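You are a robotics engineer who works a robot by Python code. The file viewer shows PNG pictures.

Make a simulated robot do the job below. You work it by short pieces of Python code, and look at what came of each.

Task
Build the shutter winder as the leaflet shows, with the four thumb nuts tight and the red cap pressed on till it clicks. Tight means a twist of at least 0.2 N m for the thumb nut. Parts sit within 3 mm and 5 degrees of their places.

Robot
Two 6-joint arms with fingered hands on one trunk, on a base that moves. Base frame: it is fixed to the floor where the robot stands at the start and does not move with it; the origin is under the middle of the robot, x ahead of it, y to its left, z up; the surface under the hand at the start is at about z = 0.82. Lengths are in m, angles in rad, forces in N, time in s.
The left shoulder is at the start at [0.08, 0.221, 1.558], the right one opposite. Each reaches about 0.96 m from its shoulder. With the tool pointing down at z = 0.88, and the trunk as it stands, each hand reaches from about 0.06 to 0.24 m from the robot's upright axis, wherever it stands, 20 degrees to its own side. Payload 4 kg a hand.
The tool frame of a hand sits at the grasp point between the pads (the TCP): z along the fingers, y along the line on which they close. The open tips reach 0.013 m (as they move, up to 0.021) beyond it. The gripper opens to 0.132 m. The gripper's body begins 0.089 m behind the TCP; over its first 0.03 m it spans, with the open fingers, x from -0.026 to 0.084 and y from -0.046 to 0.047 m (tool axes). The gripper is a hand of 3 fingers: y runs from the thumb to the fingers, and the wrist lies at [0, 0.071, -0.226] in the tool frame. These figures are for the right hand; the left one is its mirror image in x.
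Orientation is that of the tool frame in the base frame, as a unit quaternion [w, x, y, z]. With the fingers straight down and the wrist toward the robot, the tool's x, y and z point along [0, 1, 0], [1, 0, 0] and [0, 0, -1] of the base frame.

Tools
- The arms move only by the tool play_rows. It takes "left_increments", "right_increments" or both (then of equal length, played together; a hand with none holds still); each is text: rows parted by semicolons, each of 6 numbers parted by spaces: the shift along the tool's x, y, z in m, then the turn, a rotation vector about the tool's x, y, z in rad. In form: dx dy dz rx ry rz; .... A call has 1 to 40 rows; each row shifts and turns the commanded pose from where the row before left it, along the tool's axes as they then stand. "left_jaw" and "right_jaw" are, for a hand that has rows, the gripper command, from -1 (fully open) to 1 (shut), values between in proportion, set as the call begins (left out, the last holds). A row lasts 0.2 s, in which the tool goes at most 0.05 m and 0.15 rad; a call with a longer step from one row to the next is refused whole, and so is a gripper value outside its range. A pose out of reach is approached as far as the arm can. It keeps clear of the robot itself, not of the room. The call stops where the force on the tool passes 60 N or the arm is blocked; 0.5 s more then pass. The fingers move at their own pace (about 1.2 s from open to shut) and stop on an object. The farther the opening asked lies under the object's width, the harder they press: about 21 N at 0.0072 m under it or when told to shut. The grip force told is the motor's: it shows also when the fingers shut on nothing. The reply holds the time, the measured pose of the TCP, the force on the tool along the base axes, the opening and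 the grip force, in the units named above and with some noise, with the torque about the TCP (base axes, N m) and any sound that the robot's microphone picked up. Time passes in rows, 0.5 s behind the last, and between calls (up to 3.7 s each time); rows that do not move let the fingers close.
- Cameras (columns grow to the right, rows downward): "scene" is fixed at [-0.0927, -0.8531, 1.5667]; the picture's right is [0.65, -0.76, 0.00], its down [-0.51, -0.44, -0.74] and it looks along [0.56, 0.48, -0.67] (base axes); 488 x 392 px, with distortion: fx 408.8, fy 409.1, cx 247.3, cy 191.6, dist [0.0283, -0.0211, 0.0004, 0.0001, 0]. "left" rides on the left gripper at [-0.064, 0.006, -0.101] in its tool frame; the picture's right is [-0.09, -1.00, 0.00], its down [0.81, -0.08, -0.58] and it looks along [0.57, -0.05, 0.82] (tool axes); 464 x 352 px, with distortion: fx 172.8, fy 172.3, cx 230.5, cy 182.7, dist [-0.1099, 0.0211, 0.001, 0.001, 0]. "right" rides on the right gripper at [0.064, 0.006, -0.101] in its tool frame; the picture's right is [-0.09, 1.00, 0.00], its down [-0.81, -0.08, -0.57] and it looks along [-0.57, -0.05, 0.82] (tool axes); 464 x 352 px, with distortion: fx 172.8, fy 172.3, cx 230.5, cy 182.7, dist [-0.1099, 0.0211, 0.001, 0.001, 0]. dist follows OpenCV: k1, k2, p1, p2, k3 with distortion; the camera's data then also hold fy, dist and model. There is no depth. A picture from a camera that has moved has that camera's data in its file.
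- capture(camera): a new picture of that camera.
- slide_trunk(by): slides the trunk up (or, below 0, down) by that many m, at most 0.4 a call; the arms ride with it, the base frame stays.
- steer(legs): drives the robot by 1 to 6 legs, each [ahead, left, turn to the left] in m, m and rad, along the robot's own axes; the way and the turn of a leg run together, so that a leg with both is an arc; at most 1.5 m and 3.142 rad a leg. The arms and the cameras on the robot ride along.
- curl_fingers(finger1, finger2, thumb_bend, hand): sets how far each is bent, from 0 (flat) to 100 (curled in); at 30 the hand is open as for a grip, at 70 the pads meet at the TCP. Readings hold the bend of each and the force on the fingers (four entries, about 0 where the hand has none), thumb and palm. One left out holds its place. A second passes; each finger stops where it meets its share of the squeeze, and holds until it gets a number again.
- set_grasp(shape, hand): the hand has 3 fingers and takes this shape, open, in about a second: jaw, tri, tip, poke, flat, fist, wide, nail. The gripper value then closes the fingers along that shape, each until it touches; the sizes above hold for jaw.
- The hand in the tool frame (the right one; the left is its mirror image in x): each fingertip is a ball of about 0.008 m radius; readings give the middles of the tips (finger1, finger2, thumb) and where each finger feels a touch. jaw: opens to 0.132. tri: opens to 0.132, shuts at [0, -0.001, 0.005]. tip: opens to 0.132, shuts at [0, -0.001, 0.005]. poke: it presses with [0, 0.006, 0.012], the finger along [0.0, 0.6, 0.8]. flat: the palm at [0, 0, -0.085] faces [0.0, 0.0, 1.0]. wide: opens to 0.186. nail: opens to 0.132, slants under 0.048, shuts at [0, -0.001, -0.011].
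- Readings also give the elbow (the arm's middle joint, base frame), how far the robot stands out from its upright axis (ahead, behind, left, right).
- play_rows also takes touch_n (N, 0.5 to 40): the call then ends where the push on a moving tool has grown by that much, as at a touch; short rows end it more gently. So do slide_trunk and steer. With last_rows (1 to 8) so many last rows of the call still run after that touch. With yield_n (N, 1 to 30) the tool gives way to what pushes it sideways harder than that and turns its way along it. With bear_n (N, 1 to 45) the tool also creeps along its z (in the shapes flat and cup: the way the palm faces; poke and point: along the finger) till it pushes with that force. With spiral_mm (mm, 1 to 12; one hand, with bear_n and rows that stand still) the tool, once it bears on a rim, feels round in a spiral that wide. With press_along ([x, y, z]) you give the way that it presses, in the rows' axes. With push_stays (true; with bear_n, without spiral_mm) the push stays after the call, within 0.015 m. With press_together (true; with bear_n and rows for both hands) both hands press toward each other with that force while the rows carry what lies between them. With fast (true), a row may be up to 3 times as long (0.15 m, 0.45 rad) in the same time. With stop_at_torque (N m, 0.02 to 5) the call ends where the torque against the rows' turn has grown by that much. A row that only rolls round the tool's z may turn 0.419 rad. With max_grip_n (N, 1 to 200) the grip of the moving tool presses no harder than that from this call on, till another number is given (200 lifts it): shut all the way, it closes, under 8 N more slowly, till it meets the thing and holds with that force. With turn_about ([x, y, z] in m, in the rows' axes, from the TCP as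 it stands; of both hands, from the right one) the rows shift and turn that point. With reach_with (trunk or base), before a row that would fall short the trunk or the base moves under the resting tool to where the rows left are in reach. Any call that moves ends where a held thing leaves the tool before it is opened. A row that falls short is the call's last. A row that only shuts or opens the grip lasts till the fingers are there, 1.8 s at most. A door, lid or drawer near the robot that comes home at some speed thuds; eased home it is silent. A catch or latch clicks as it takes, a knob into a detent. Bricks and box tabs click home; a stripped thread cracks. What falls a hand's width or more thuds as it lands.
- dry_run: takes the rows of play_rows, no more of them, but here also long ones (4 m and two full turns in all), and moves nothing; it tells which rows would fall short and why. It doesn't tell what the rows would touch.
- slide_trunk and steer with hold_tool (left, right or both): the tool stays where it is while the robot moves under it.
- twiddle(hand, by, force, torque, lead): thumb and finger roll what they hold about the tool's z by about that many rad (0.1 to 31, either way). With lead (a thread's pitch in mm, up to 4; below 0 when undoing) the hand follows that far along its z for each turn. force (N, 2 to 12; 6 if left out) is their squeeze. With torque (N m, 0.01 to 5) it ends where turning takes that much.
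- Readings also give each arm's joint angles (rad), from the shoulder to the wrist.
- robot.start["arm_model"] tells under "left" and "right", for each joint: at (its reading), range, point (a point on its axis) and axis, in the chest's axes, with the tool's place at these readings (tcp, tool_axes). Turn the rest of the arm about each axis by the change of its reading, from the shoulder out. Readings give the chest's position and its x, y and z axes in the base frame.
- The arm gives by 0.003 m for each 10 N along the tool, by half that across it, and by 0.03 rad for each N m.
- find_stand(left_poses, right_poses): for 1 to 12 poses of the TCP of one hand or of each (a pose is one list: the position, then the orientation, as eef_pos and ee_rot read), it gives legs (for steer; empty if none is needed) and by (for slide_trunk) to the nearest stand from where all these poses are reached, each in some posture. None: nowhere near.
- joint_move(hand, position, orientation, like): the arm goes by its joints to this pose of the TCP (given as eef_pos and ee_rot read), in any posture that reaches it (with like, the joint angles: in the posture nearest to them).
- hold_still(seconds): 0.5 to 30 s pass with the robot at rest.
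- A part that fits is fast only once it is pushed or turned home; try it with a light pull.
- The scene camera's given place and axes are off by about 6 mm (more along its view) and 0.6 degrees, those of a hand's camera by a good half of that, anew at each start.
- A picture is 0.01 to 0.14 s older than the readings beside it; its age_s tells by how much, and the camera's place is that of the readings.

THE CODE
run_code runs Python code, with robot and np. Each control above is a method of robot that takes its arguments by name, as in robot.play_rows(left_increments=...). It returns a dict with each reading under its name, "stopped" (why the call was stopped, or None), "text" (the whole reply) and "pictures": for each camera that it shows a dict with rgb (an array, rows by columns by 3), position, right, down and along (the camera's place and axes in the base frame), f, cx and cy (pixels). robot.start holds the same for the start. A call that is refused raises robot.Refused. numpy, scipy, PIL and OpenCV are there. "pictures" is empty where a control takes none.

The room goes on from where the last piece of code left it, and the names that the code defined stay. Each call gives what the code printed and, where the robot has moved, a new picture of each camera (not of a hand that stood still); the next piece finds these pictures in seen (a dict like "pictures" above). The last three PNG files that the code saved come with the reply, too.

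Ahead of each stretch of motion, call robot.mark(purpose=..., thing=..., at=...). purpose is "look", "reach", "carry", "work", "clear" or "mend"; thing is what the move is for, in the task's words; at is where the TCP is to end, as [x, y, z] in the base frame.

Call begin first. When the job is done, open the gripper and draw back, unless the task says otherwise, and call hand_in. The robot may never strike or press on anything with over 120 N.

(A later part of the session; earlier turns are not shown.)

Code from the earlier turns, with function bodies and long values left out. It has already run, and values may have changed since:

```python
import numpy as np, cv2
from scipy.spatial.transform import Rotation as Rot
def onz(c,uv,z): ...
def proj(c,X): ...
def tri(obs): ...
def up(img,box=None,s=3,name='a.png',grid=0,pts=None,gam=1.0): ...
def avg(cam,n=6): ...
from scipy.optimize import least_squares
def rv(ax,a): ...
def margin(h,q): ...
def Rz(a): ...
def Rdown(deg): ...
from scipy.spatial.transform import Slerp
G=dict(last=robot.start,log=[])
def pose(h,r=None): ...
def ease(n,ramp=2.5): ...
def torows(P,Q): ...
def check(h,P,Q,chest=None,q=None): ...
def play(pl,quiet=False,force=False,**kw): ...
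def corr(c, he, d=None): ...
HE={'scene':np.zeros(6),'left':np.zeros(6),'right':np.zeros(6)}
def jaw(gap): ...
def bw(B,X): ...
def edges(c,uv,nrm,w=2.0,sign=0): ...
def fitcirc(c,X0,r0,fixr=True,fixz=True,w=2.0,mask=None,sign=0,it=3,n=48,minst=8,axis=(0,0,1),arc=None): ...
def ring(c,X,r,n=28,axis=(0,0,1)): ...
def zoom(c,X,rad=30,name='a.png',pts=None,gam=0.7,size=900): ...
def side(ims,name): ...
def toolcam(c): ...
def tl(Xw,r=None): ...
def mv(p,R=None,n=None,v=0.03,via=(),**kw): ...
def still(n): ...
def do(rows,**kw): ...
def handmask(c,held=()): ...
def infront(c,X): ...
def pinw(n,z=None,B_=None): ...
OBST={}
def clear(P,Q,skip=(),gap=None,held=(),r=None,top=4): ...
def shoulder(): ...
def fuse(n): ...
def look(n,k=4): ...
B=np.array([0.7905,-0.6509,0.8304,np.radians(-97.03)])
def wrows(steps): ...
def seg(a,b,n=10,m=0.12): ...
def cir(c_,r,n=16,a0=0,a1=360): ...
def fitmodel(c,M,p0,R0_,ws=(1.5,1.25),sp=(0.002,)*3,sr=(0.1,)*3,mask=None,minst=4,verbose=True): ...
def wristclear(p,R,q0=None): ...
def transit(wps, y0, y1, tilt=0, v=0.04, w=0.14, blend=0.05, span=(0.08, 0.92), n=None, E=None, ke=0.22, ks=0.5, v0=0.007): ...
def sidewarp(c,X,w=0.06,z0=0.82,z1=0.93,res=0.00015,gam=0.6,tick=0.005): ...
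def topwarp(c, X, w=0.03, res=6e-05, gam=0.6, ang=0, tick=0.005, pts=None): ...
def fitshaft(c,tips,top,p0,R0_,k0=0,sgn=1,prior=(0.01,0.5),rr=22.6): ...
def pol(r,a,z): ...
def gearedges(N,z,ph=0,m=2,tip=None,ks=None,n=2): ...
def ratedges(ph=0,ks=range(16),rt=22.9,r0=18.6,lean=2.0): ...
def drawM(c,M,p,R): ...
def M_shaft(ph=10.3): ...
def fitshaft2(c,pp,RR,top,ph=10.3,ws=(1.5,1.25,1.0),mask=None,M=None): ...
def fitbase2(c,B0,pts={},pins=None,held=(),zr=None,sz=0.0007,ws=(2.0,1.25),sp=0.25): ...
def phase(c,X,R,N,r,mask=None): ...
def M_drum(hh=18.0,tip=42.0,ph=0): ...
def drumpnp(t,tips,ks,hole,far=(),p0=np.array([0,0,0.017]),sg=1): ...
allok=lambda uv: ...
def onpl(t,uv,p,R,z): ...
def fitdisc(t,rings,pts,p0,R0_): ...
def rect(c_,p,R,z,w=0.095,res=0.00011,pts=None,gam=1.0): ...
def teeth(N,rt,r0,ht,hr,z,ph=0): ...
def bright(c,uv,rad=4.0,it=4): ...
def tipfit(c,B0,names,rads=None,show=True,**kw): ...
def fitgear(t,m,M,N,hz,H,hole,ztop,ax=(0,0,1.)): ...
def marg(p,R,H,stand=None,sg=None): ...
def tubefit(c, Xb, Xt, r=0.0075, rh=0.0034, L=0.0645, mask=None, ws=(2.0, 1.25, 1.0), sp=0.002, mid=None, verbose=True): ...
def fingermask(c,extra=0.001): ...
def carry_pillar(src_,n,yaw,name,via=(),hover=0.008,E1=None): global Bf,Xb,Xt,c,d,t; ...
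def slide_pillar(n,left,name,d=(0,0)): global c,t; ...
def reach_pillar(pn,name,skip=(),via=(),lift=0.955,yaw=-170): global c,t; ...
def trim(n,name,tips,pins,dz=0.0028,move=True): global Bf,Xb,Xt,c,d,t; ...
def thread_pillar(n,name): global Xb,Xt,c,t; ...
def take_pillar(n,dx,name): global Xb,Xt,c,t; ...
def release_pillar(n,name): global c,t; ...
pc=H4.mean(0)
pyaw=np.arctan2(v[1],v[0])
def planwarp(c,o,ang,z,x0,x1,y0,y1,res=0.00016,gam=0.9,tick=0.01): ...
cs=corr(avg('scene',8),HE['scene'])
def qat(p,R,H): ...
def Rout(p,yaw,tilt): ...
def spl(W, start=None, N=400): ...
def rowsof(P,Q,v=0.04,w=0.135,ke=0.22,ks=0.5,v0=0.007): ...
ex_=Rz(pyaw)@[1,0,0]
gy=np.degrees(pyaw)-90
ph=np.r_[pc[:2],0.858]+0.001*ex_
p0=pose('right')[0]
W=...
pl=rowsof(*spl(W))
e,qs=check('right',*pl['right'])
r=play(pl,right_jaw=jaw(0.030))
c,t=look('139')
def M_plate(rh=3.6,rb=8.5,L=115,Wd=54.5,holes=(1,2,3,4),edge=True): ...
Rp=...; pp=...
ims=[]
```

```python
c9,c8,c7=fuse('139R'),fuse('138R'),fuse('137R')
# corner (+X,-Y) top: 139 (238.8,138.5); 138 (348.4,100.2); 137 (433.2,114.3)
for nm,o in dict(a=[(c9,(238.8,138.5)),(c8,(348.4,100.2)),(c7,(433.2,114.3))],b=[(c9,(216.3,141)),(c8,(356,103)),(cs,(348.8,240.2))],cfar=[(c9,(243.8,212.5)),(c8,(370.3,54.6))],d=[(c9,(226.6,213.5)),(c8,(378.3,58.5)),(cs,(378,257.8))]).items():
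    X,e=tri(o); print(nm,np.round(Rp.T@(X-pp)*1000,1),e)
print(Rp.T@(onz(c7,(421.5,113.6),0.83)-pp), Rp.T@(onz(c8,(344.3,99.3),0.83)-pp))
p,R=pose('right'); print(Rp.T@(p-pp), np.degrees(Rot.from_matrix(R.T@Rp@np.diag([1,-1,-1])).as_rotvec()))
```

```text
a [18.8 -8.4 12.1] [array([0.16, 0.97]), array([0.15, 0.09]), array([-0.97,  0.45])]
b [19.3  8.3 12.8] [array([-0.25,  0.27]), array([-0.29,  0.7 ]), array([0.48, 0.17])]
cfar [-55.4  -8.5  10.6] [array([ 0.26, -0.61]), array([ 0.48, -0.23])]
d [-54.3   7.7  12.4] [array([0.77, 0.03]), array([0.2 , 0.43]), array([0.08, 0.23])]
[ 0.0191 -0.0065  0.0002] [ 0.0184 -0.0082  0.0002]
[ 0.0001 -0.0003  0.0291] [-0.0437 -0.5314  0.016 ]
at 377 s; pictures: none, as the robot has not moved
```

```python
p,R=pose('right'); tgt=pp+Rp@[0.0025,-0.0003,0.0035]
r=mv(tgt,Rdown(86.876-90),n=4)
r=do('0 0 0.002 0 0 0; '+still(3),bear_n=2.5); print(r['right_fingertips'],r.get('right_touch'))
r=do(still(2),right_jaw=1,max_grip_n=9,bear_n=2.5); print(r['right_fingertips'],r.get('right_touch'),r['right_bend'])
c,t=look('140'); up(c,None,2,'a.png',gam=0.9)
pt,Rt_,pts=fitmodel(t,M_plate(),tl(pp),pose('right')[1].T@Rp,ws=(3,2,1.25,1),sp=(0.002,0.002,0.001),sr=(0.01,0.01,0.02),mask=handmask(c))
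print(np.degrees(Rot.from_matrix(Rt_@np.diag([1,-1,-1])).as_rotvec()))
```

```text
check right rows 4 minmargin 0.18 endmargin 0.27 maxerr 0.0000 maxdq 0.06 q [ 0.82  0.29  0.    0.84 -0.36 -1.74 -0.51]
t 378.7 stopped: None
  right [ 0.5445 -0.6517  0.8339] yaw -3.2 z [-0.0028  0.0029 -1.    ] F [-0.1, 0.6, 0.6] T [0.0, 0.02, -0.02] gap 0.0302 grip 0.0 ff [0.0, 0.0, 0.0, 0.0, 0.0, 0.0]
  > right joints allow a turn about the tool's z of: [3.665, -2.269]
  err right [ 0.5963 -0.8776  0.4687] mm [ 0.1665  0.1577 -0.038 ] deg
t 379.9 stopped: None
  right [ 0.5435 -0.6513  0.8314] yaw -3.2 z [-0.0028  0.0029 -1.    ] F [0.1, 0.1, 1.5] T [0.03, 0.08, -0.01] gap 0.0301 grip 0.1 ff [0.1, 0.1, 0.2, 0.1, 2.4, 0.0]
  > right joints allow a turn about the tool's z of: [3.665, -2.269]
[[0.0124, 0.0226, -0.0108], [-0.012, 0.0223, -0.0112], [-0.0002, -0.0239, -0.0126]] [None, None, [-0.0017, -0.0229, -0.001]]
t 381.5 stopped: None
  right [ 0.5441 -0.6506  0.8304] yaw -3.2 z [-0.0014  0.0015 -1.    ] F [0.0, 0.0, 0.8] T [-0.02, 0.0, 0.01] gap 0.0149 grip 8.4 ff [3.0, 4.2, 0.1, 0.0, 8.1, 0.0]
  > right joints allow a turn about the tool's z of: [3.665, -2.269]
[[0.0122, 0.0148, -0.0117], [-0.0114, 0.0152, -0.0111], [-0.0007, -0.0161, -0.0133]] [[0.0123, 0.0092, -0.0111], [-0.0124, 0.0095, -0.0109], [-0.0001, -0.009, -0.011]] [71.0, 71.0, 52.0]
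  fit p [-2.3 -0.   0.1] sd [0.04 0.05 0.05] [0.1  0.03 0.03] n 131 med 0.5
[-0.1733 -0.439   0.057 ]
at 382 s; pictures: scene, right, a.png
```

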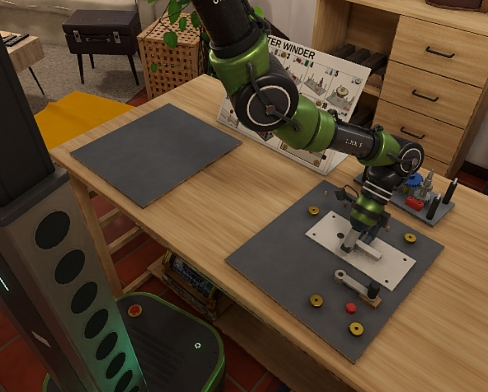

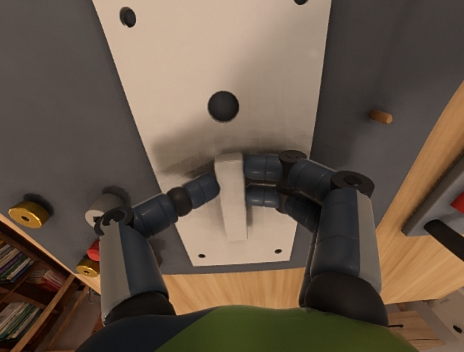

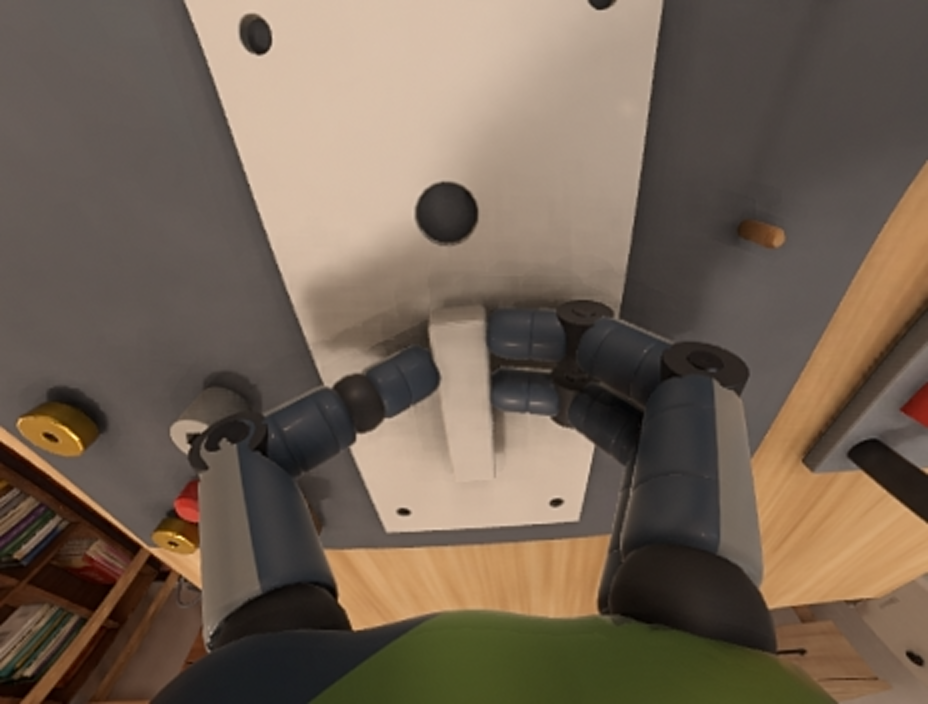

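```python
ctr=bw(B,[0.0025,0,0.0685])
robot.mark(purpose='carry',thing='top plate',at=[float(x) for x in ctr])
r=do(wrows([(0,0,0.003),(0,0,0.006),(0,0,0.007),(0,0,0.004)])+'; '+still(2)); print(r['right_fingertips'],r.get('right_touch'),r['right_bend'],r.get('right_mean force'))
c,t=look('141'); 
pt,Rt_,pts=fitmodel(t,M_plate(),pt,Rt_,ws=(5,3,2,1.25,1),sp=(0.003,0.003,0.003),sr=(0.05,0.05,0.03),mask=handmask(c))
print(np.degrees(Rot.from_matrix(Rt_@np.diag([1,-1,-1])).as_rotvec())); up(c,None,2,'a.png',gam=0.9,pts=pts)
```

```text
t 382.8 stopped: None
  right [ 0.5429 -0.6519  0.8486] yaw -3.2 z [-0.0028  0.0029 -1.    ] F [0.3, -1.3, -2.1] T [0.0, 0.01, 0.01] gap 0.0145 grip 9.1 ff [3.3, 4.0, 0.0, 0.0, 7.6, 0.0]
  > right joints allow a turn about the tool's z of: [3.665, -2.269]
[[0.0122, 0.0148, -0.0117], [-0.0114, 0.0152, -0.0111], [0.0002, -0.0153, -0.0122]] [[0.0122, 0.0085, -0.0109], [-0.0102, 0.009, -0.0109], [0.0, -0.0088, -0.0116]] [71.0, 71.0, 52.0] [-0.28, 0.15, -0.76]
  fit p [-2.2 -0.1  0.4] sd [0.05 0.05 0.05] [0.09 0.03 0.03] n 127 med 0.43
[0.5367 0.7187 0.3475]
at 383 s; pictures: scene, right, a.png
```

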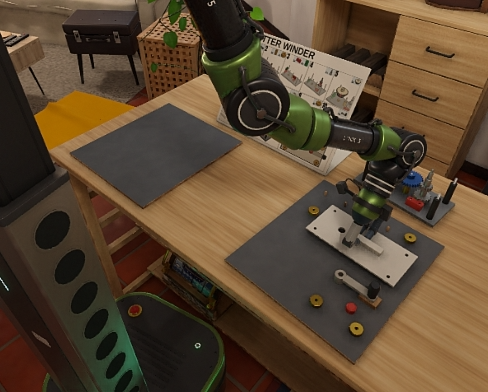

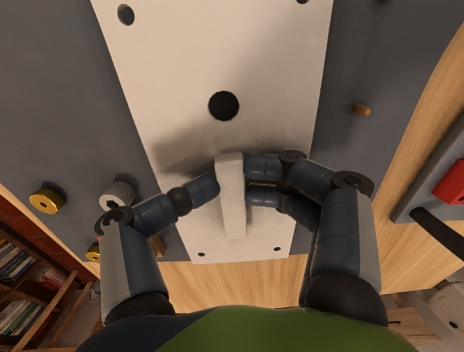

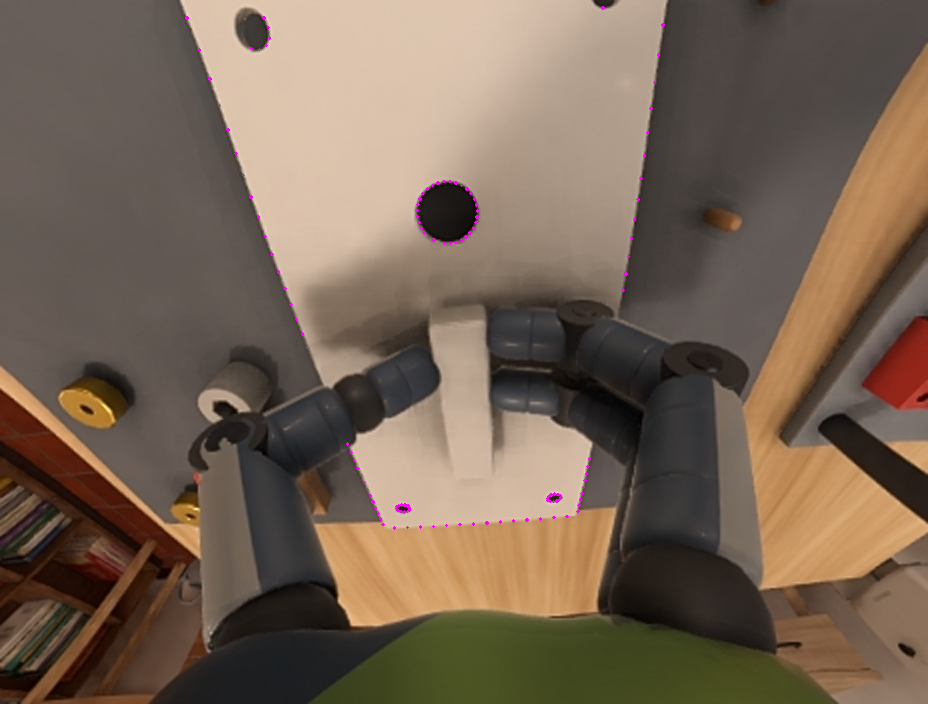

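```python
kb=onz(cs,(373,297.5),0.846); 
zz=np.arange(0.85,0.91,0.001); e_=[np.linalg.norm(proj(cs,np.r_[kb[:2],z])-[373.8,285.8]) for z in zz]; print(kb,zz[np.argmin(e_)],min(e_))
OBST['crankknob']=(kb[0],kb[1],0.016,0.826,0.892); OBST['crankhub']=(0.4375,-0.6686,0.014,0.826,0.848)
c8=fuse('138R')
for i,uv in enumerate([(275.5,159),(287,129),(301,95),(316,56.5)]):
    q=onz(c8,uv,0.843); OBST['peg%d'%i]=(q[0],q[1],0.007,0.826,0.849); print(q)
def platepts(pt,Rt_):
    X,Y=np.meshgrid(np.linspace(-0.115,0.115,47),np.linspace(-0.055,0.055,23)); P=np.c_[X.ravel(),Y.ravel(),-0.002+0*X.ravel()]
    return [(a,0.002) for a in P@Rt_.T+pt]
def clear2(P,Q,held,skip=(),top=5):
    # clearance along a finely sampled path
    x=np.linspace(0,len(P)-1,4*len(P)); Pf=np.stack([np.interp(x,np.arange(len(P)),P[:,k]) for k in range(3)],-1); Qf=Slerp(np.arange(len(P)),Rot.from_matrix(Q))(x).as_matrix()
    return clear(Pf,Qf,skip=skip,held=held,top=top)
Rg=Rz(B[3])@Rt_.T; pgo=np.r_[B[:2],0.948]-Rg@pt
p0=pose('right')[0]
W=[list(p0)+[-3.2,0],[0.575,-0.643,0.870,-14,0],[0.598,-0.638,0.878,-45,1],[0.605,-0.638,0.895,-85,1],[0.612,-0.640,0.935,-120,0],[0.655,-0.645,0.963,-155,0],[0.73,-0.651,0.963,-182,0],list(pgo)+[-187.03,0]]
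P,Q=spl(W); dE=Rot.from_matrix(Q[-1].T@Rg).as_rotvec(); print(np.degrees(dE))
Q=np.array([q@Rot.from_rotvec(dE*min(1,2*k/len(Q))).as_matrix() for k,q in enumerate(Q)])
pl=rowsof(P,Q,v=0.03,w=0.115,v0=0.006); e,qs=check('right',*pl['right']); print([round(float(margin('right',q)),2) for q in qs])
hp_=platepts(pt,Rt_); P_,Q_=pl['right']
print(clear2(P_,Q_,hp_,top=8)); print(clear2(P_[:-3],Q_[:-3],hp_,top=8))
print(robot.dry_run(right_increments=torows(*pl['right']))['text'])
```

```text
[ 0.4323 -0.7462  0.846 ] 0.882 3.416373880788914
[ 0.6482 -0.5034  0.843 ]
[ 0.6468 -0.5618  0.843 ]
[ 0.6432 -0.6201  0.843 ]
[ 0.6405 -0.6785  0.843 ]
[-0.5367 -0.7187 -0.3475]
  check right rows 35 minmargin 0.08 endmargin 0.39 maxerr 0.0000 maxdq 0.14 q [ 0.69  0.44  0.    0.98  0.34 -0.8   2.61]
[0.19, 0.14, 0.1, 0.09, 0.08, 0.08, 0.08, 0.09, 0.09, 0.1, 0.11, 0.13, 0.15, 0.18, 0.2, 0.23, 0.26, 0.29, 0.34, 0.39, 0.45, 0.51, 0.58, 0.66, 0.74, 0.83, 0.73, 0.59, 0.49, 0.45, 0.42, 0.41, 0.4, 0.39, 0.39]
[('n1', 10.5), ('sh3', 11.0), ('peg1', 11.8), ('peg2', 13.7), ('table', 15.2), ('peg3', 18.2), ('sh2', 21.5), ('n2', 24.9)]
[('n1', 10.5), ('peg1', 11.7), ('peg2', 13.7), ('table', 15.2), ('sh3', 15.8), ('peg3', 18.2), ('n2', 24.9), ('sh2', 26.3)]
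every row is in reach
right fingertips at the last pose, as now bent (base frame): [[0.774, -0.663, 0.96], [0.777, -0.639, 0.96], [0.805, -0.655, 0.962]]
at 383 s; pictures: scene
```

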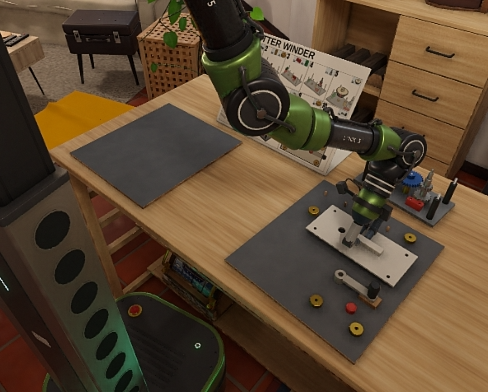

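```python
r=play(pl); G['yaw']=-187
print(r['right_fingertips'],r.get('right_touch'),r['chest position'])
c,t=look('142',6)
pt,Rt_,pts=fitmodel(t,M_plate(),pt,Rt_,ws=(4,2,1.25,1),sp=(0.003,0.003,0.003),sr=(0.05,0.05,0.03),mask=handmask(c))
print(np.degrees(Rot.from_matrix(Rt_@np.diag([1,-1,-1])).as_rotvec())); up(c,None,2,'a.png',gam=0.9)
p,R=pose('right'); pw=p+R@pt; Rw=R@Rt_; print('plate in winder frame',Rz(-B[3])@(pw-B[:3])*1000,np.degrees(Rot.from_matrix(Rz(-B[3])@Rw).as_rotvec()))
zoom(c,pinw('a3',0.1025),25,'b.png',pts=np.vstack([ring(c,pinw('a3',0.1025),0.00275,12),ring(c,pw+Rw@[0.048,0,0],0.0085)]),gam=0.7)
```

```text
check right rows 35 minmargin 0.08 endmargin 0.39 maxerr 0.0000 maxdq 0.14 q [ 0.69  0.44  0.    0.98  0.34 -0.8   2.61]
t 390.3 stopped: None
  right [ 0.7906 -0.6531  0.95  ] yaw 173.4 z [-0.0055  0.0032 -1.    ] F [0.0, 0.4, -2.3] T [-0.02, 0.0, 0.02] gap 0.0144 grip 9.2 ff [3.3, 3.7, 0.1, 0.0, 7.2, 0.0]
  > right joints allow a turn about the tool's z of: [0.175, -1.222]
  err right [ 0.4231 -0.0644  1.6502] mm [-0.5968 -0.1332  0.0366] deg
[[0.0122, 0.0148, -0.0117], [-0.0114, 0.0152, -0.0111], [0.0002, -0.0153, -0.0122]] [[0.0118, 0.0093, -0.011], [-0.0108, 0.0083, -0.0111], [-0.0003, -0.0087, -0.0116]] [0.1411, -0.2005, 1.5854]
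  fit p [-1.9 -0.1  0.6] sd [0.05 0.05 0.05] [0.09 0.03 0.03] n 129 med 0.53
[1.1974 1.3266 0.6231]
plate in winder frame [  0.5997   0.5948 118.6563] [ 0.879  -1.158  -0.2459]
at 390 s; pictures: scene, right, a.png, b.png
```

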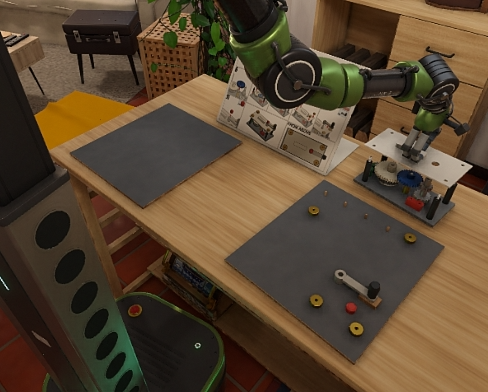

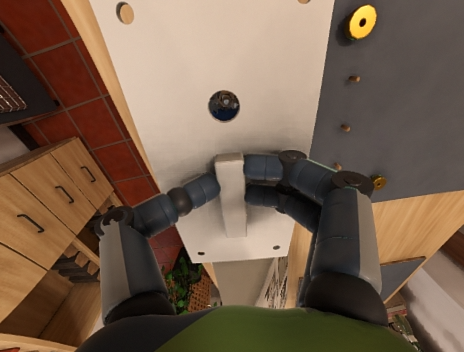

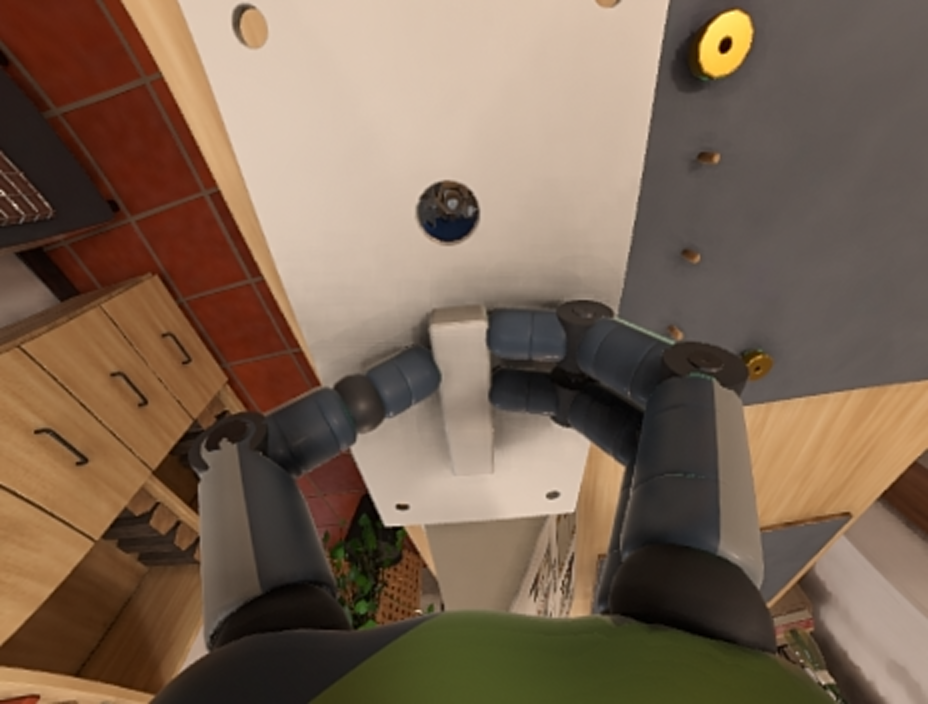

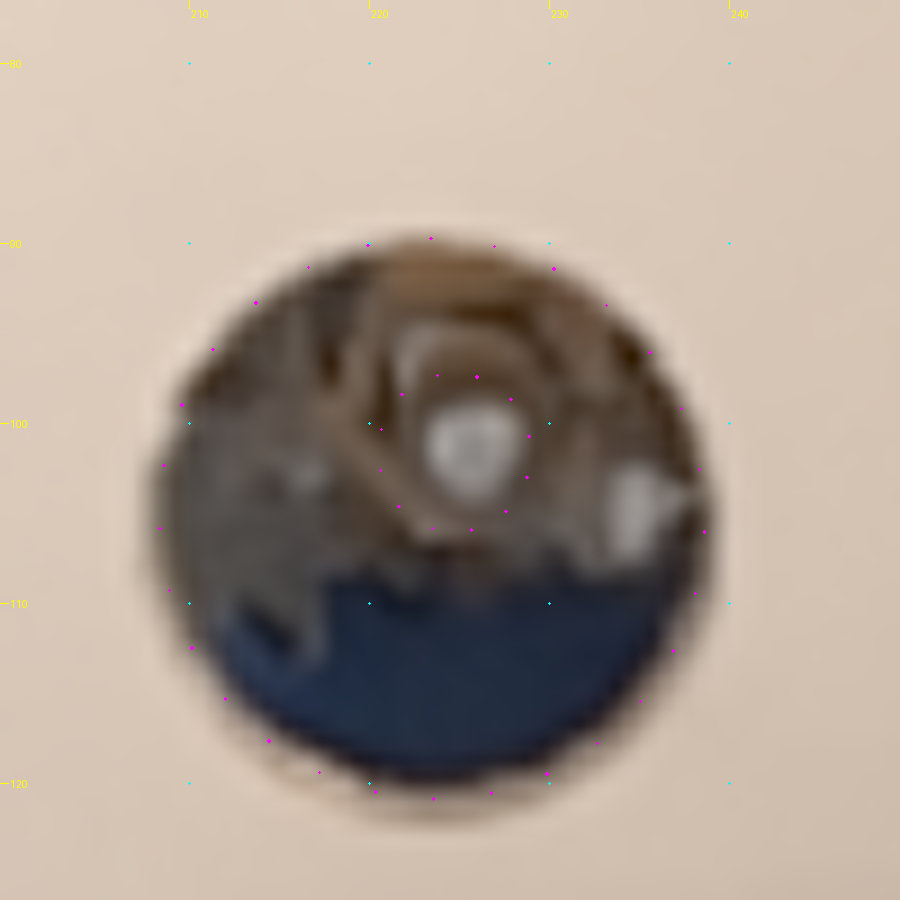

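```python
HO=[(-95,-40),(-95,40),(95,40),(95,-40)]
def M_pl2(cp,rh=3.6,rb=8.75,L=115,Wd=55,th=4,far=True):
    M=[]
    for (x,y),rr,n in [((48,0),rb,20)]+[(h,rh,9) for h in HO]:
        a=np.degrees(np.arctan2(cp[1]*1000-y,cp[0]*1000-x)); M+=cir((x,y,0),rr,n,a-72,a+72+144/(n-1))
        if far and x>0: M+=cir((x,y,-th),rr,n//2+1,a+135,a+225+90/(n//2))
    M+=seg((-L,Wd,0),(L,Wd,0),60,0.02)+seg((-L,-Wd,0),(L,-Wd,0),60,0.02)+seg((-L,-Wd,0),(-L,Wd,0),20,0.05)
    return M
def fitplate(c,p0,R0_,dims=None,free=False,mask=None,ws=(2,1.25,1.0),sr=0.05):
    d0=np.array(dims or [3.6,8.75,115,55,4],float); x=np.zeros(11); cp=R0_.T@(c['position']-p0)
    def geo(x):
        M=M_pl2(cp,*(d0+x[6:]*1000)); R=Rot.from_rotvec(x[3:6]).as_matrix()@R0_; return np.array([m[0] for m in M])@R.T+p0+x[:3],np.array([m[1] for m in M])@R.T,R
    for w in ws:
        W,D,R=geo(x); uv=proj(c,W); tg=proj(c,W+0.0005*D)-uv; nr=np.c_[tg[:,1],-tg[:,0]]; nr/=np.linalg.norm(nr,axis=1,keepdims=True)
        e,st=edges(c,uv,nr,w); ok=(st>5)&infront(c,W)&mask(uv)
        def f(x):
            d=((proj(c,geo(x)[0][ok])-e[ok])*nr[ok]).sum(1)/0.25
            return np.r_[np.sign(d)*np.sqrt(np.log1p(d*d)),x[:3]/0.003,x[3:6]/sr,x[6:]/(0.001 if free else 1e-6)]
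        s=least_squares(f,x,x_scale=0.001); x=s.x
    sd=np.sqrt(np.diag(np.linalg.inv(s.jac.T@s.jac))); W,D,R=geo(x)
    print('  p',np.round((p0+x[:3])*1000,2),'sd',np.round(sd[:3]*1000,2),np.round(np.degrees(sd[3:6]),2),'dims',np.round(d0+x[6:]*1000,2),'n',ok.sum(),'med',np.median(np.abs(s.fun[:ok.sum()])).round(2))
    return p0+x[:3],R,proj(c,W[ok])
for k in ['139R','140R']:
    c_=fuse(k); a,b,_=fitplate(c_,pp,Rp,free=True,mask=handmask(c_)); print(np.degrees(Rot.from_matrix(Rz(-pyaw)@b).as_rotvec()))
a,b,_=fitplate(t,pt,Rt_,free=True,mask=handmask(c)); print(np.degrees(Rot.from_matrix(b@np.diag([1,-1,-1])).as_rotvec()))
```

```text
p [ 543.45 -653.43  830.79] sd [0.04 0.03 0.15] [0.05 0.09 0.02] dims [  3.75   8.72 114.76  54.     3.2 ] n 176 med 0.32
[-0.0375  0.0808  0.1526]
  p [ 543.8  -653.82  831.21] sd [0.04 0.03 0.12] [0.03 0.07 0.02] dims [  3.73   8.74 114.46  54.06   3.19] n 166 med 0.27
[0.0182 0.145  0.0115]
  p [-2.14 -0.02 -0.14] sd [0.03 0.04 0.14] [0.08 0.04 0.02] dims [  3.87   8.69 114.24  54.02   3.22] n 163 med 0.46
[1.2565 1.5168 0.6239]
at 390 s; pictures: none, as the robot has not moved
```

```python
DIM=[3.75,8.73,114.5,54.05,3.2]
pt,Rt_,pts=fitplate(t,pt,Rt_,DIM,mask=handmask(c))
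def wf(X,B_=None):
    B_=B if B_ is None else B_; return np.round(Rz(-B_[3])@(np.array(X)-B_[:3])*1000,2)
print('tip now',wf(onz(c,bright(c,(225.7,101.5),4),0.933)))
ims=[]
for k in ['103R','105R','106R','111R','114R','118R','120R','125R','128R']:
    c_=fuse(k); X=pinw('a3',0.1025); uv=proj(c_,X)
    if infront(c_,X[None])[0] and 10<uv[0]<454 and 10<uv[1]<300 and handmask(c_)(uv[None])[0]:
        print(k,wf(c_['position'])); ims.append(zoom(c_,X,16,None,pts=np.vstack([ring(c_,X,0.00275,12),uv]),size=320))
side(ims,'a.png')
```

```text
p [-2.14 -0.   -0.06] sd [0.03 0.04 0.03] [0.08 0.02 0.02] dims [  3.75   8.73 114.5   54.05   3.2 ] n 163 med 0.42
tip now [ 48.14  -0.66 102.6 ]
103R [ 66.9   18.26 186.97]
114R [157.23  65.69 217.33]
at 390 s; pictures: a.png
```

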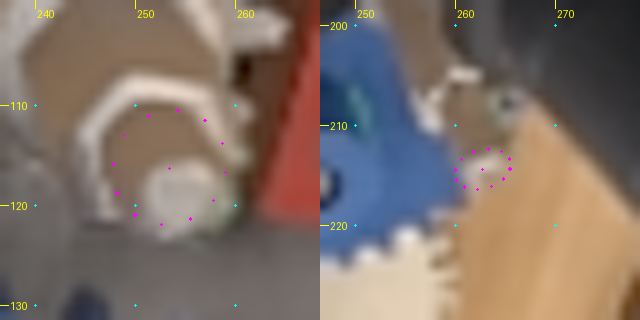

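```python
def platenow(B_=None):
    B_=B if B_ is None else B_; p,R=pose('right'); pw=p+R@pt; Rw=R@Rt_
    print('plate in winder frame',wf(pw,B_),np.round(np.degrees(Rot.from_matrix(Rz(-B_[3])@Rw).as_rotvec()),2)); return pw,Rw
platenow()
Rg=Rz(B[3])@Rt_.T; tgt=bw(B,[0,-0.0002,0.0872])-Rg@pt
p0=pose('right')[0]
r=mv(tgt,Rg,n=7,via=[(np.r_[tgt[:2],p0[2]-0.008],Rg,0.004)],touch_n=3)
c,t=look('143',6)
pt,Rt_,pts=fitplate(t,pt,Rt_,DIM,mask=handmask(c)); print(np.degrees(Rot.from_matrix(Rt_@np.diag([1,-1,-1])).as_rotvec()))
pw,Rw=platenow()
def holeviews(name='b.png',gam=0.7,B_=None,rad=14):
    ims=[]
    for n,h in zip(['s1','s2','s3','s4'],HO):
        X=pw+Rw@np.r_[np.array(h)/1000,0]
        ims.append(zoom(c,X,rad if h[0]>0 else rad/2,None,pts=np.vstack([ring(c,X,0.00375,20),ring(c,pinw(n,B_=B_),0.0025,10),proj(c,pinw(n,B_=B_))]),gam=gam,size=420))
    side(ims,name)
holeviews(); up(c,None,2,'a.png',gam=0.9)
```

```text
plate in winder frame [  0.33   0.54 119.31] [ 0.99 -1.37 -0.26]
  check right rows 7 minmargin 0.39 endmargin 0.46 maxerr 0.0000 maxdq 0.04 q [ 0.69  0.49  0.    0.81  0.4  -0.7   2.54]
t 392.5 stopped: None
  right [ 0.7896 -0.6527  0.9173] yaw 173.4 z [-0.0208  0.0324 -0.9993] F [-1.2, 0.6, -1.7] T [-0.02, -0.01, -0.01] gap 0.0144 grip 9.3 ff [3.3, 3.7, 0.0, 0.0, 7.3, 0.0]
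  > right joints allow a turn about the tool's z of: [0.175, -0.698]
  err right [-0.4569  0.2989 -0.1797] mm [ 0.1669  0.0845 -0.2599] deg
  p [-2.08  0.   -0.02] sd [0.04 0.04 0.04] [0.08 0.03 0.02] dims [  3.75   8.73 114.5   54.05   3.2 ] n 150 med 0.52
[1.2435 1.6218 0.6085]
plate in winder frame [-0.18  0.21 86.69] [-0.17  0.06 -0.19]
at 392 s; pictures: scene, right, b.png, a.png
```

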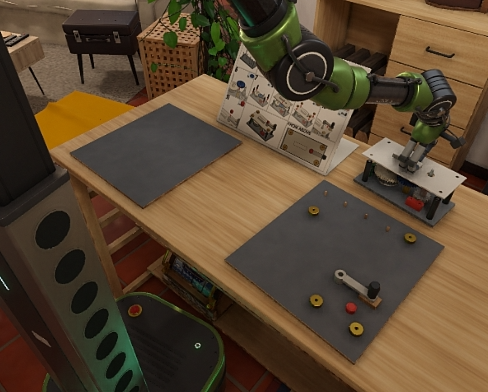

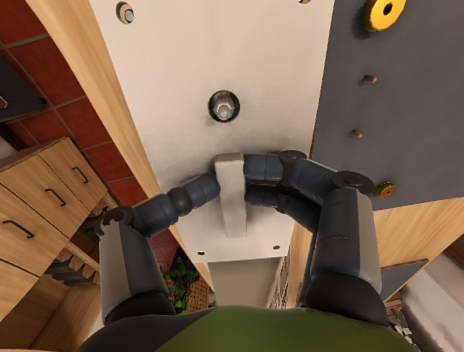

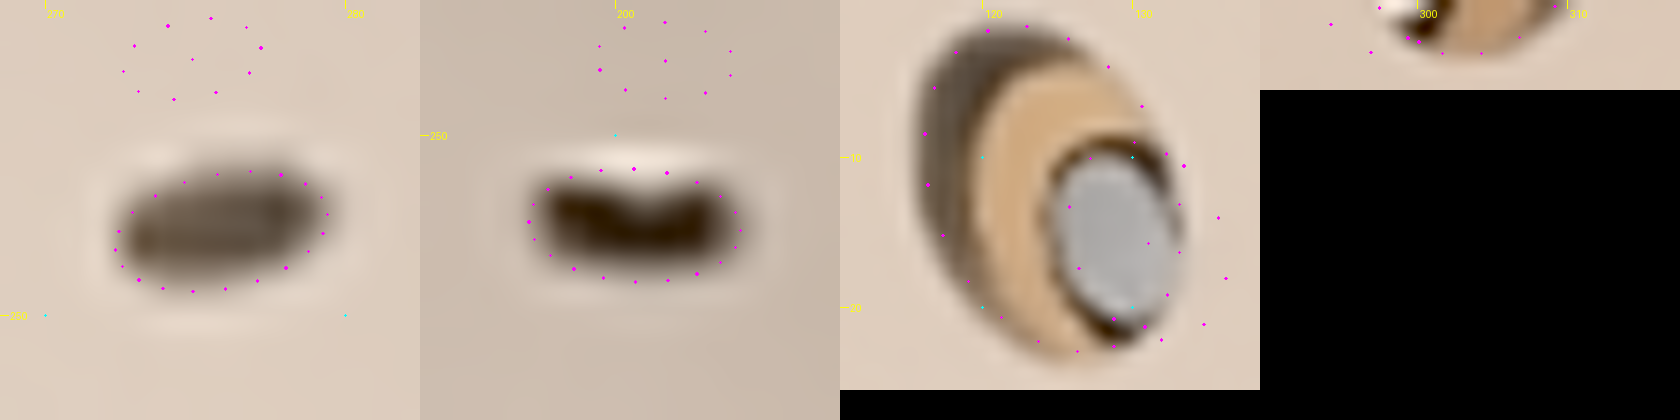

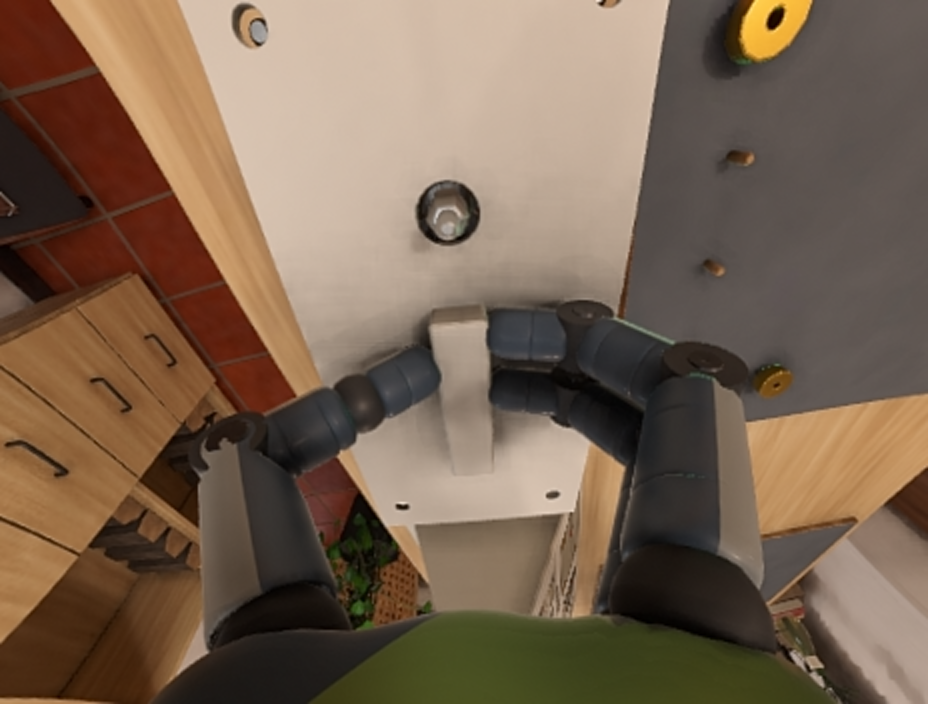

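```python
def rings(n,B_=None,z=0.080): return np.vstack([ring(c,pinw(n,z,B_),0.0022,24),ring(c,pinw(n,z-0.0008,B_),0.003,24),ring(c,pinw(n,0.0645,B_),0.0075,40)])
ims=[up(c,(112,0,142,26),24,None,grid=5,pts=rings('s3'),gam=0.8),up(c,(285,0,315,26),24,None,grid=5,pts=rings('s4'),gam=0.8)]; side(ims,'a.png')
hexp=lambda z,ph,B_=None,af=10.0:np.array([pinw('a3',z,B_)+Rz(B[3])@np.array(pol(af/np.sqrt(3)/1000,ph+30+60*k,0)) for k in range(6)])
zoom(c,pinw('a3',0.09),20,'b.png',pts=np.vstack([proj(c,hexp(0.092,0)),ring(c,pinw('a3',0.072),0.0075,30),ring(c,pinw('a3',0.1025),0.00175,12)]),gam=0.8)
X,rr,inf=fitcirc(c,onz(c,(129.0,15.2),0.9104),0.0022,fixr=False,w=1.5); print(wf(X),rr,inf['n'],inf['rms'])
print(wf(c['position']))
```

```text
[95.46 40.84 80.  ] 0.002312579297400139 44 0.19
[ 69.59  -2.11 187.8 ]
at 392 s; pictures: a.png, b.png
```

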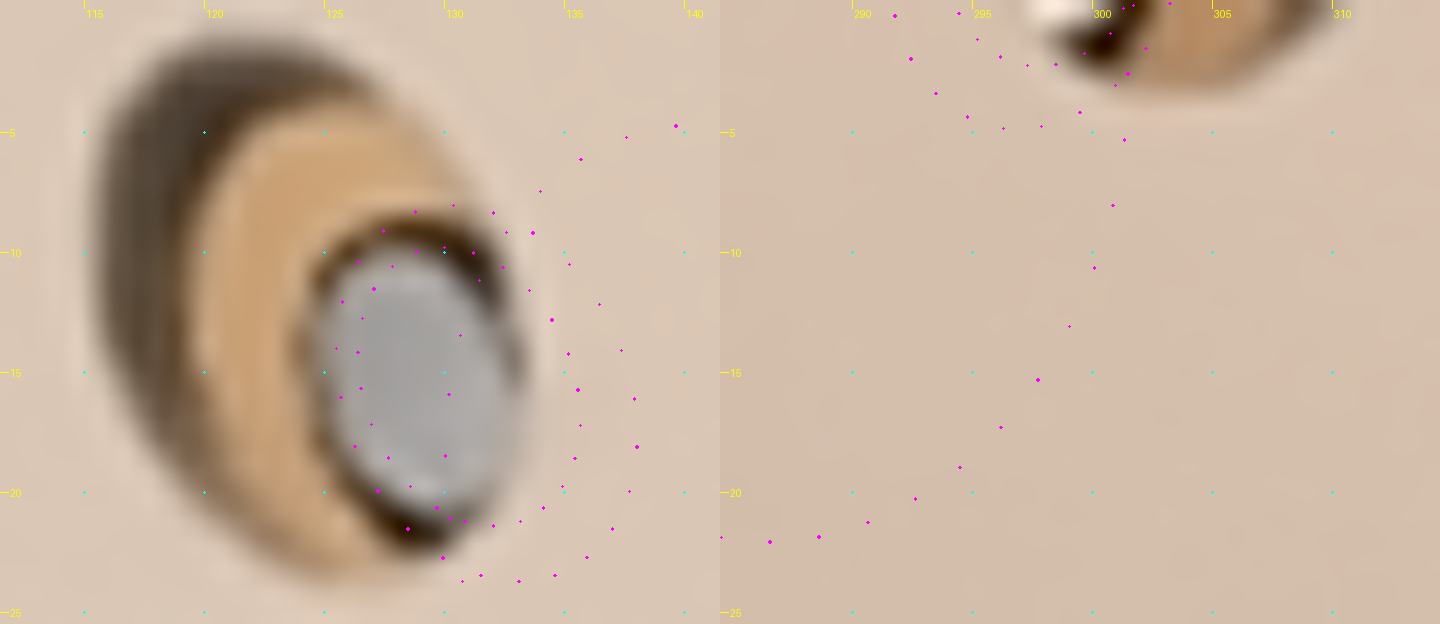

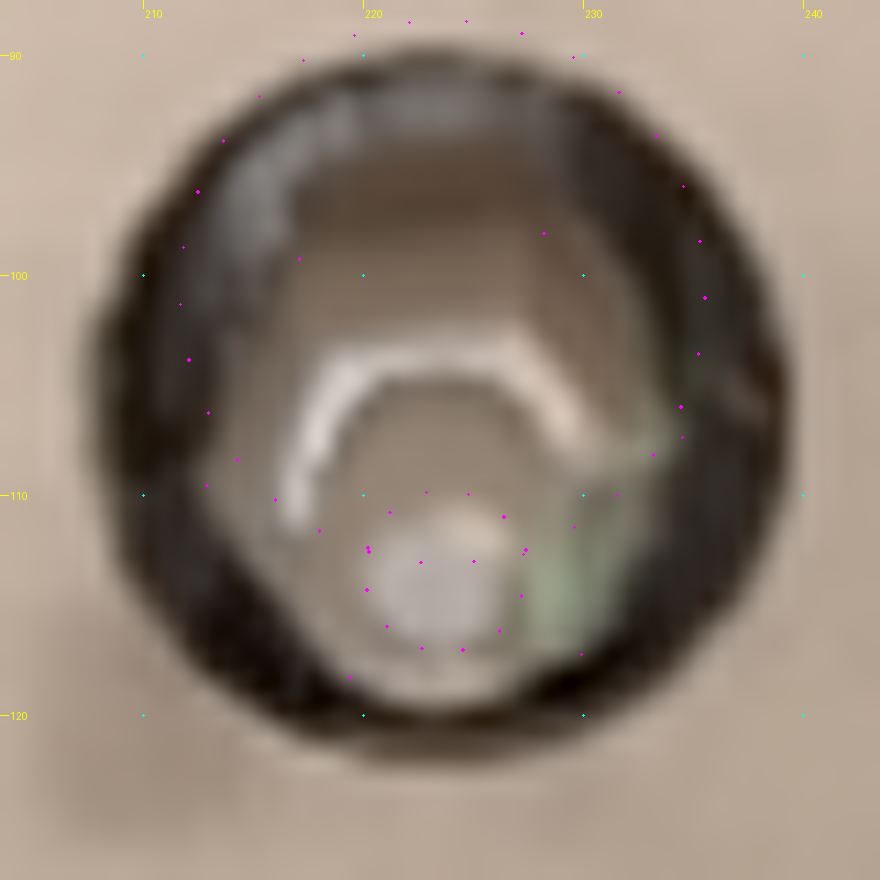

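```python
def fitline(c,a,b,mask=None,n=80,ws=(5,2,1.25),minst=6):
    a=np.array(a,float);b=np.array(b,float); d=(b-a)/np.linalg.norm(b-a); nn=np.array([-d[1],d[0],0]); u=np.linspace(-.5,.5,n)*np.linalg.norm(b-a); x=np.zeros(2)
    g=lambda x:(a+b)/2+np.outer(u,d)+np.outer(x[0]+x[1]*u,nn)
    for w in ws:
        W=g(x); uv=proj(c,W); tg=proj(c,W+0.0005*d)-uv; nr=np.c_[tg[:,1],-tg[:,0]]; nr/=np.linalg.norm(nr,axis=1,keepdims=True)
        e,st=edges(c,uv,nr,w); ok=(st>minst)&infront(c,W)&(mask(uv) if mask else True)
        if ok.sum()<8: return None
        s=least_squares(lambda x:((proj(c,g(x)[ok])-e[ok])*nr[ok]).sum(1),x,loss='cauchy',f_scale=0.3,x_scale=0.001); x=s.x
    return round(x[0]*1000,2),round(np.degrees(np.arctan2(d[1],d[0])+x[1]),2),int(ok.sum()),np.round(u[ok][[0,-1]],2),round(float(np.median(np.abs(s.fun))),2)
c8=fuse('138R'); a=onz(c8,(245,169),0.826); b=onz(c8,(301,2),0.826); print(a,b)
ta=onz(c8,(123,165),0.82); tb=onz(c8,(117,3),0.82); print(ta,tb)
dm=(b-a)/np.linalg.norm(b-a); dt=(tb-ta)/np.linalg.norm(tb-ta)
def heldmask(c,pt,Rt_):
    t=toolcam(c); hm=handmask(c); M=np.zeros(c['rgb'].shape[:2],np.uint8)
    O=np.vstack([np.linspace(p_,q_,20) for p_,q_ in [((-.117,-.057,0),(.117,-.057,0)),((.117,-.057,0),(.117,.057,0)),((.117,.057,0),(-.117,.057,0)),((-.117,.057,0),(-.117,-.057,0))]])
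    cv2.fillPoly(M,[np.round(proj(t,O@Rt_.T+pt)).astype(np.int32)],1)
    def ok(uv):
        u=np.clip(np.round(uv).astype(int),0,[M.shape[1]-1,M.shape[0]-1]); return hm(uv)&(M[u[:,1],u[:,0]]==0)
    return ok
for k in ['92R','103R','106R','114R','120R','128R','136R','137R','138R','142R','143R']:
    c_=fuse(k); mk=heldmask(c_,pt,Rt_) if k in('142R','143R') else handmask(c_)
    print(k,'mat',fitline(c_,a+0.01*dm,a+0.38*dm,mk),'table',fitline(c_,ta-0.0*dt,ta+0.42*dt,mk))
cs=corr(avg('scene',12),HE['scene']); up(cs,(350,125,480,235),8,'a.png',gam=0.7)
```

```text
[ 0.6957 -0.4652  0.826 ] [ 0.6823 -0.741   0.826 ]
[ 0.9354 -0.4325  0.82  ] [ 0.932  -0.6827  0.82  ]
92R mat (np.float64(1.28), np.float64(-93.31), 29, array([-0.08,  0.05]), 0.08) table (np.float64(-0.1), np.float64(-90.24), 39, array([-0.21,  0.09]), 0.06)
103R mat (np.float64(1.77), np.float64(-94.12), 41, array([-0.19,  0.12]), 0.27) table (np.float64(-0.42), np.float64(-90.19), 40, array([-0.09,  0.11]), 0.05)
106R mat (np.float64(2.61), np.float64(-94.4), 42, array([-0.19,  0.11]), 0.39) table (np.float64(-0.27), np.float64(-90.23), 33, array([-0.07,  0.1 ]), 0.07)
114R mat (np.float64(5.95), np.float64(-93.4), 35, array([-0.19,  0.14]), 0.08) table (np.float64(0.49), np.float64(-90.22), 40, array([0.  , 0.21]), 0.06)
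120R mat (np.float64(2.7), np.float64(-93.76), 39, array([-0.19,  0.14]), 0.17) table (np.float64(-0.19), np.float64(-90.23), 46, array([-0.03,  0.21]), 0.06)
128R mat (np.float64(6.81), np.float64(-93.35), 40, array([-0.12,  0.06]), 0.08) table (np.float64(0.59), np.float64(-90.27), 40, array([-0.18,  0.03]), 0.1)
136R mat (np.float64(1.02), np.float64(-93.3), 30, array([-0.19,  0.03]), 0.1) table (np.float64(-1.03), np.float64(-90.22), 36, array([-0.21, -0.02]), 0.06)
137R mat (np.float64(0.92), np.float64(-93.32), 30, array([-0.19,  0.03]), 0.1) table (np.float64(-1.09), np.float64(-90.25), 36, array([-0.21, -0.02]), 0.04)
138R mat (np.float64(4.05), np.float64(-93.36), 51, array([-0.19,  0.07]), 0.15) table (np.float64(0.66), np.float64(-90.25), 48, array([-0.21,  0.04]), 0.08)
142R mat None table (np.float64(-0.38), np.float64(-90.26), 36, array([-0.01,  0.17]), 0.07)
143R mat None table (np.float64(0.11), np.float64(-90.24), 49, array([-0.19,  0.15]), 0.05)
at 392 s; pictures: a.png
```

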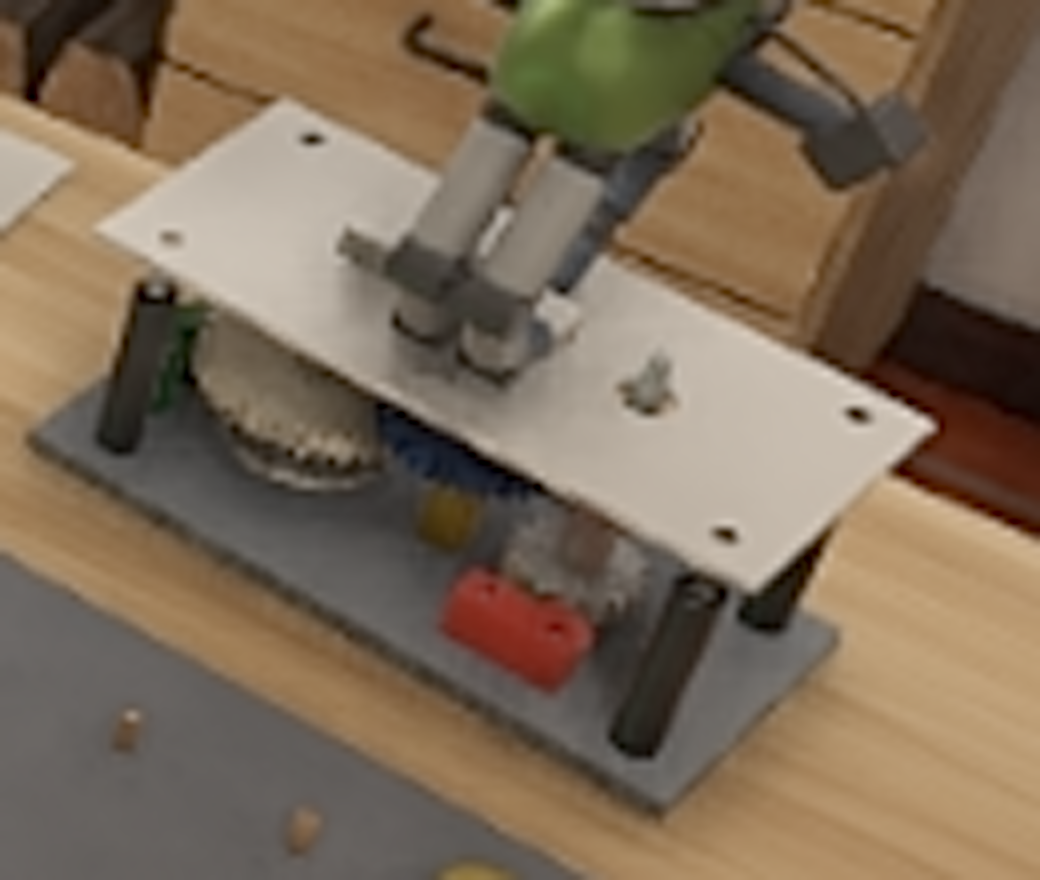

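```python
p,R=pose('right'); dw=Rz(B[3])@[0.0006,0.0005,0]
d=R.T@(dw+[0,0,-0.001]); rz=R.T@[0,0,np.radians(0.19)]
rows='%.6f %.6f %.6f %.6f %.6f %.6f; '%(*d,*rz)+wrows([(0,0,-0.0015),(0,0,-0.002),(0,0,-0.002),(0,0,-0.003)])
r=do(rows,touch_n=2.5); print(r['right_fingertips'],r.get('right_touch'))
c,t=look('144',6)
pt,Rt_,pts=fitplate(t,pt,Rt_,DIM,mask=handmask(c),ws=(3,2,1.25,1)); print(np.degrees(Rot.from_matrix(Rt_@np.diag([1,-1,-1])).as_rotvec()))
pw,Rw=platenow(); holeviews()
```

```text
t 394.2 stopped: None
  right [ 0.7882 -0.6527  0.9075] yaw 173.8 z [-0.0223  0.0338 -0.9992] F [0.2, 0.1, -1.5] T [0.02, -0.01, -0.02] gap 0.0144 grip 8.7 ff [3.4, 3.8, 0.1, 0.0, 7.9, 0.0]
  > right joints allow a turn about the tool's z of: [0.175, -0.698]
[[0.0116, 0.0145, -0.0115], [-0.0114, 0.0152, -0.0111], [0.0001, -0.0163, -0.0119]] [[0.0123, 0.009, -0.0121], [-0.0103, 0.0091, -0.0098], [0.0003, -0.0088, -0.0121]]
  p [-2.04 -0.29 -0.11] sd [0.03 0.04 0.04] [0.08 0.03 0.02] dims [  3.75   8.73 114.5   54.05   3.2 ] n 148 med 0.43
[-0.5021  2.502   0.7103]
plate in winder frame [-0.29 -0.84 77.22] [-2.01 -0.79  0.25]
at 394 s; pictures: scene, right, b.png
```

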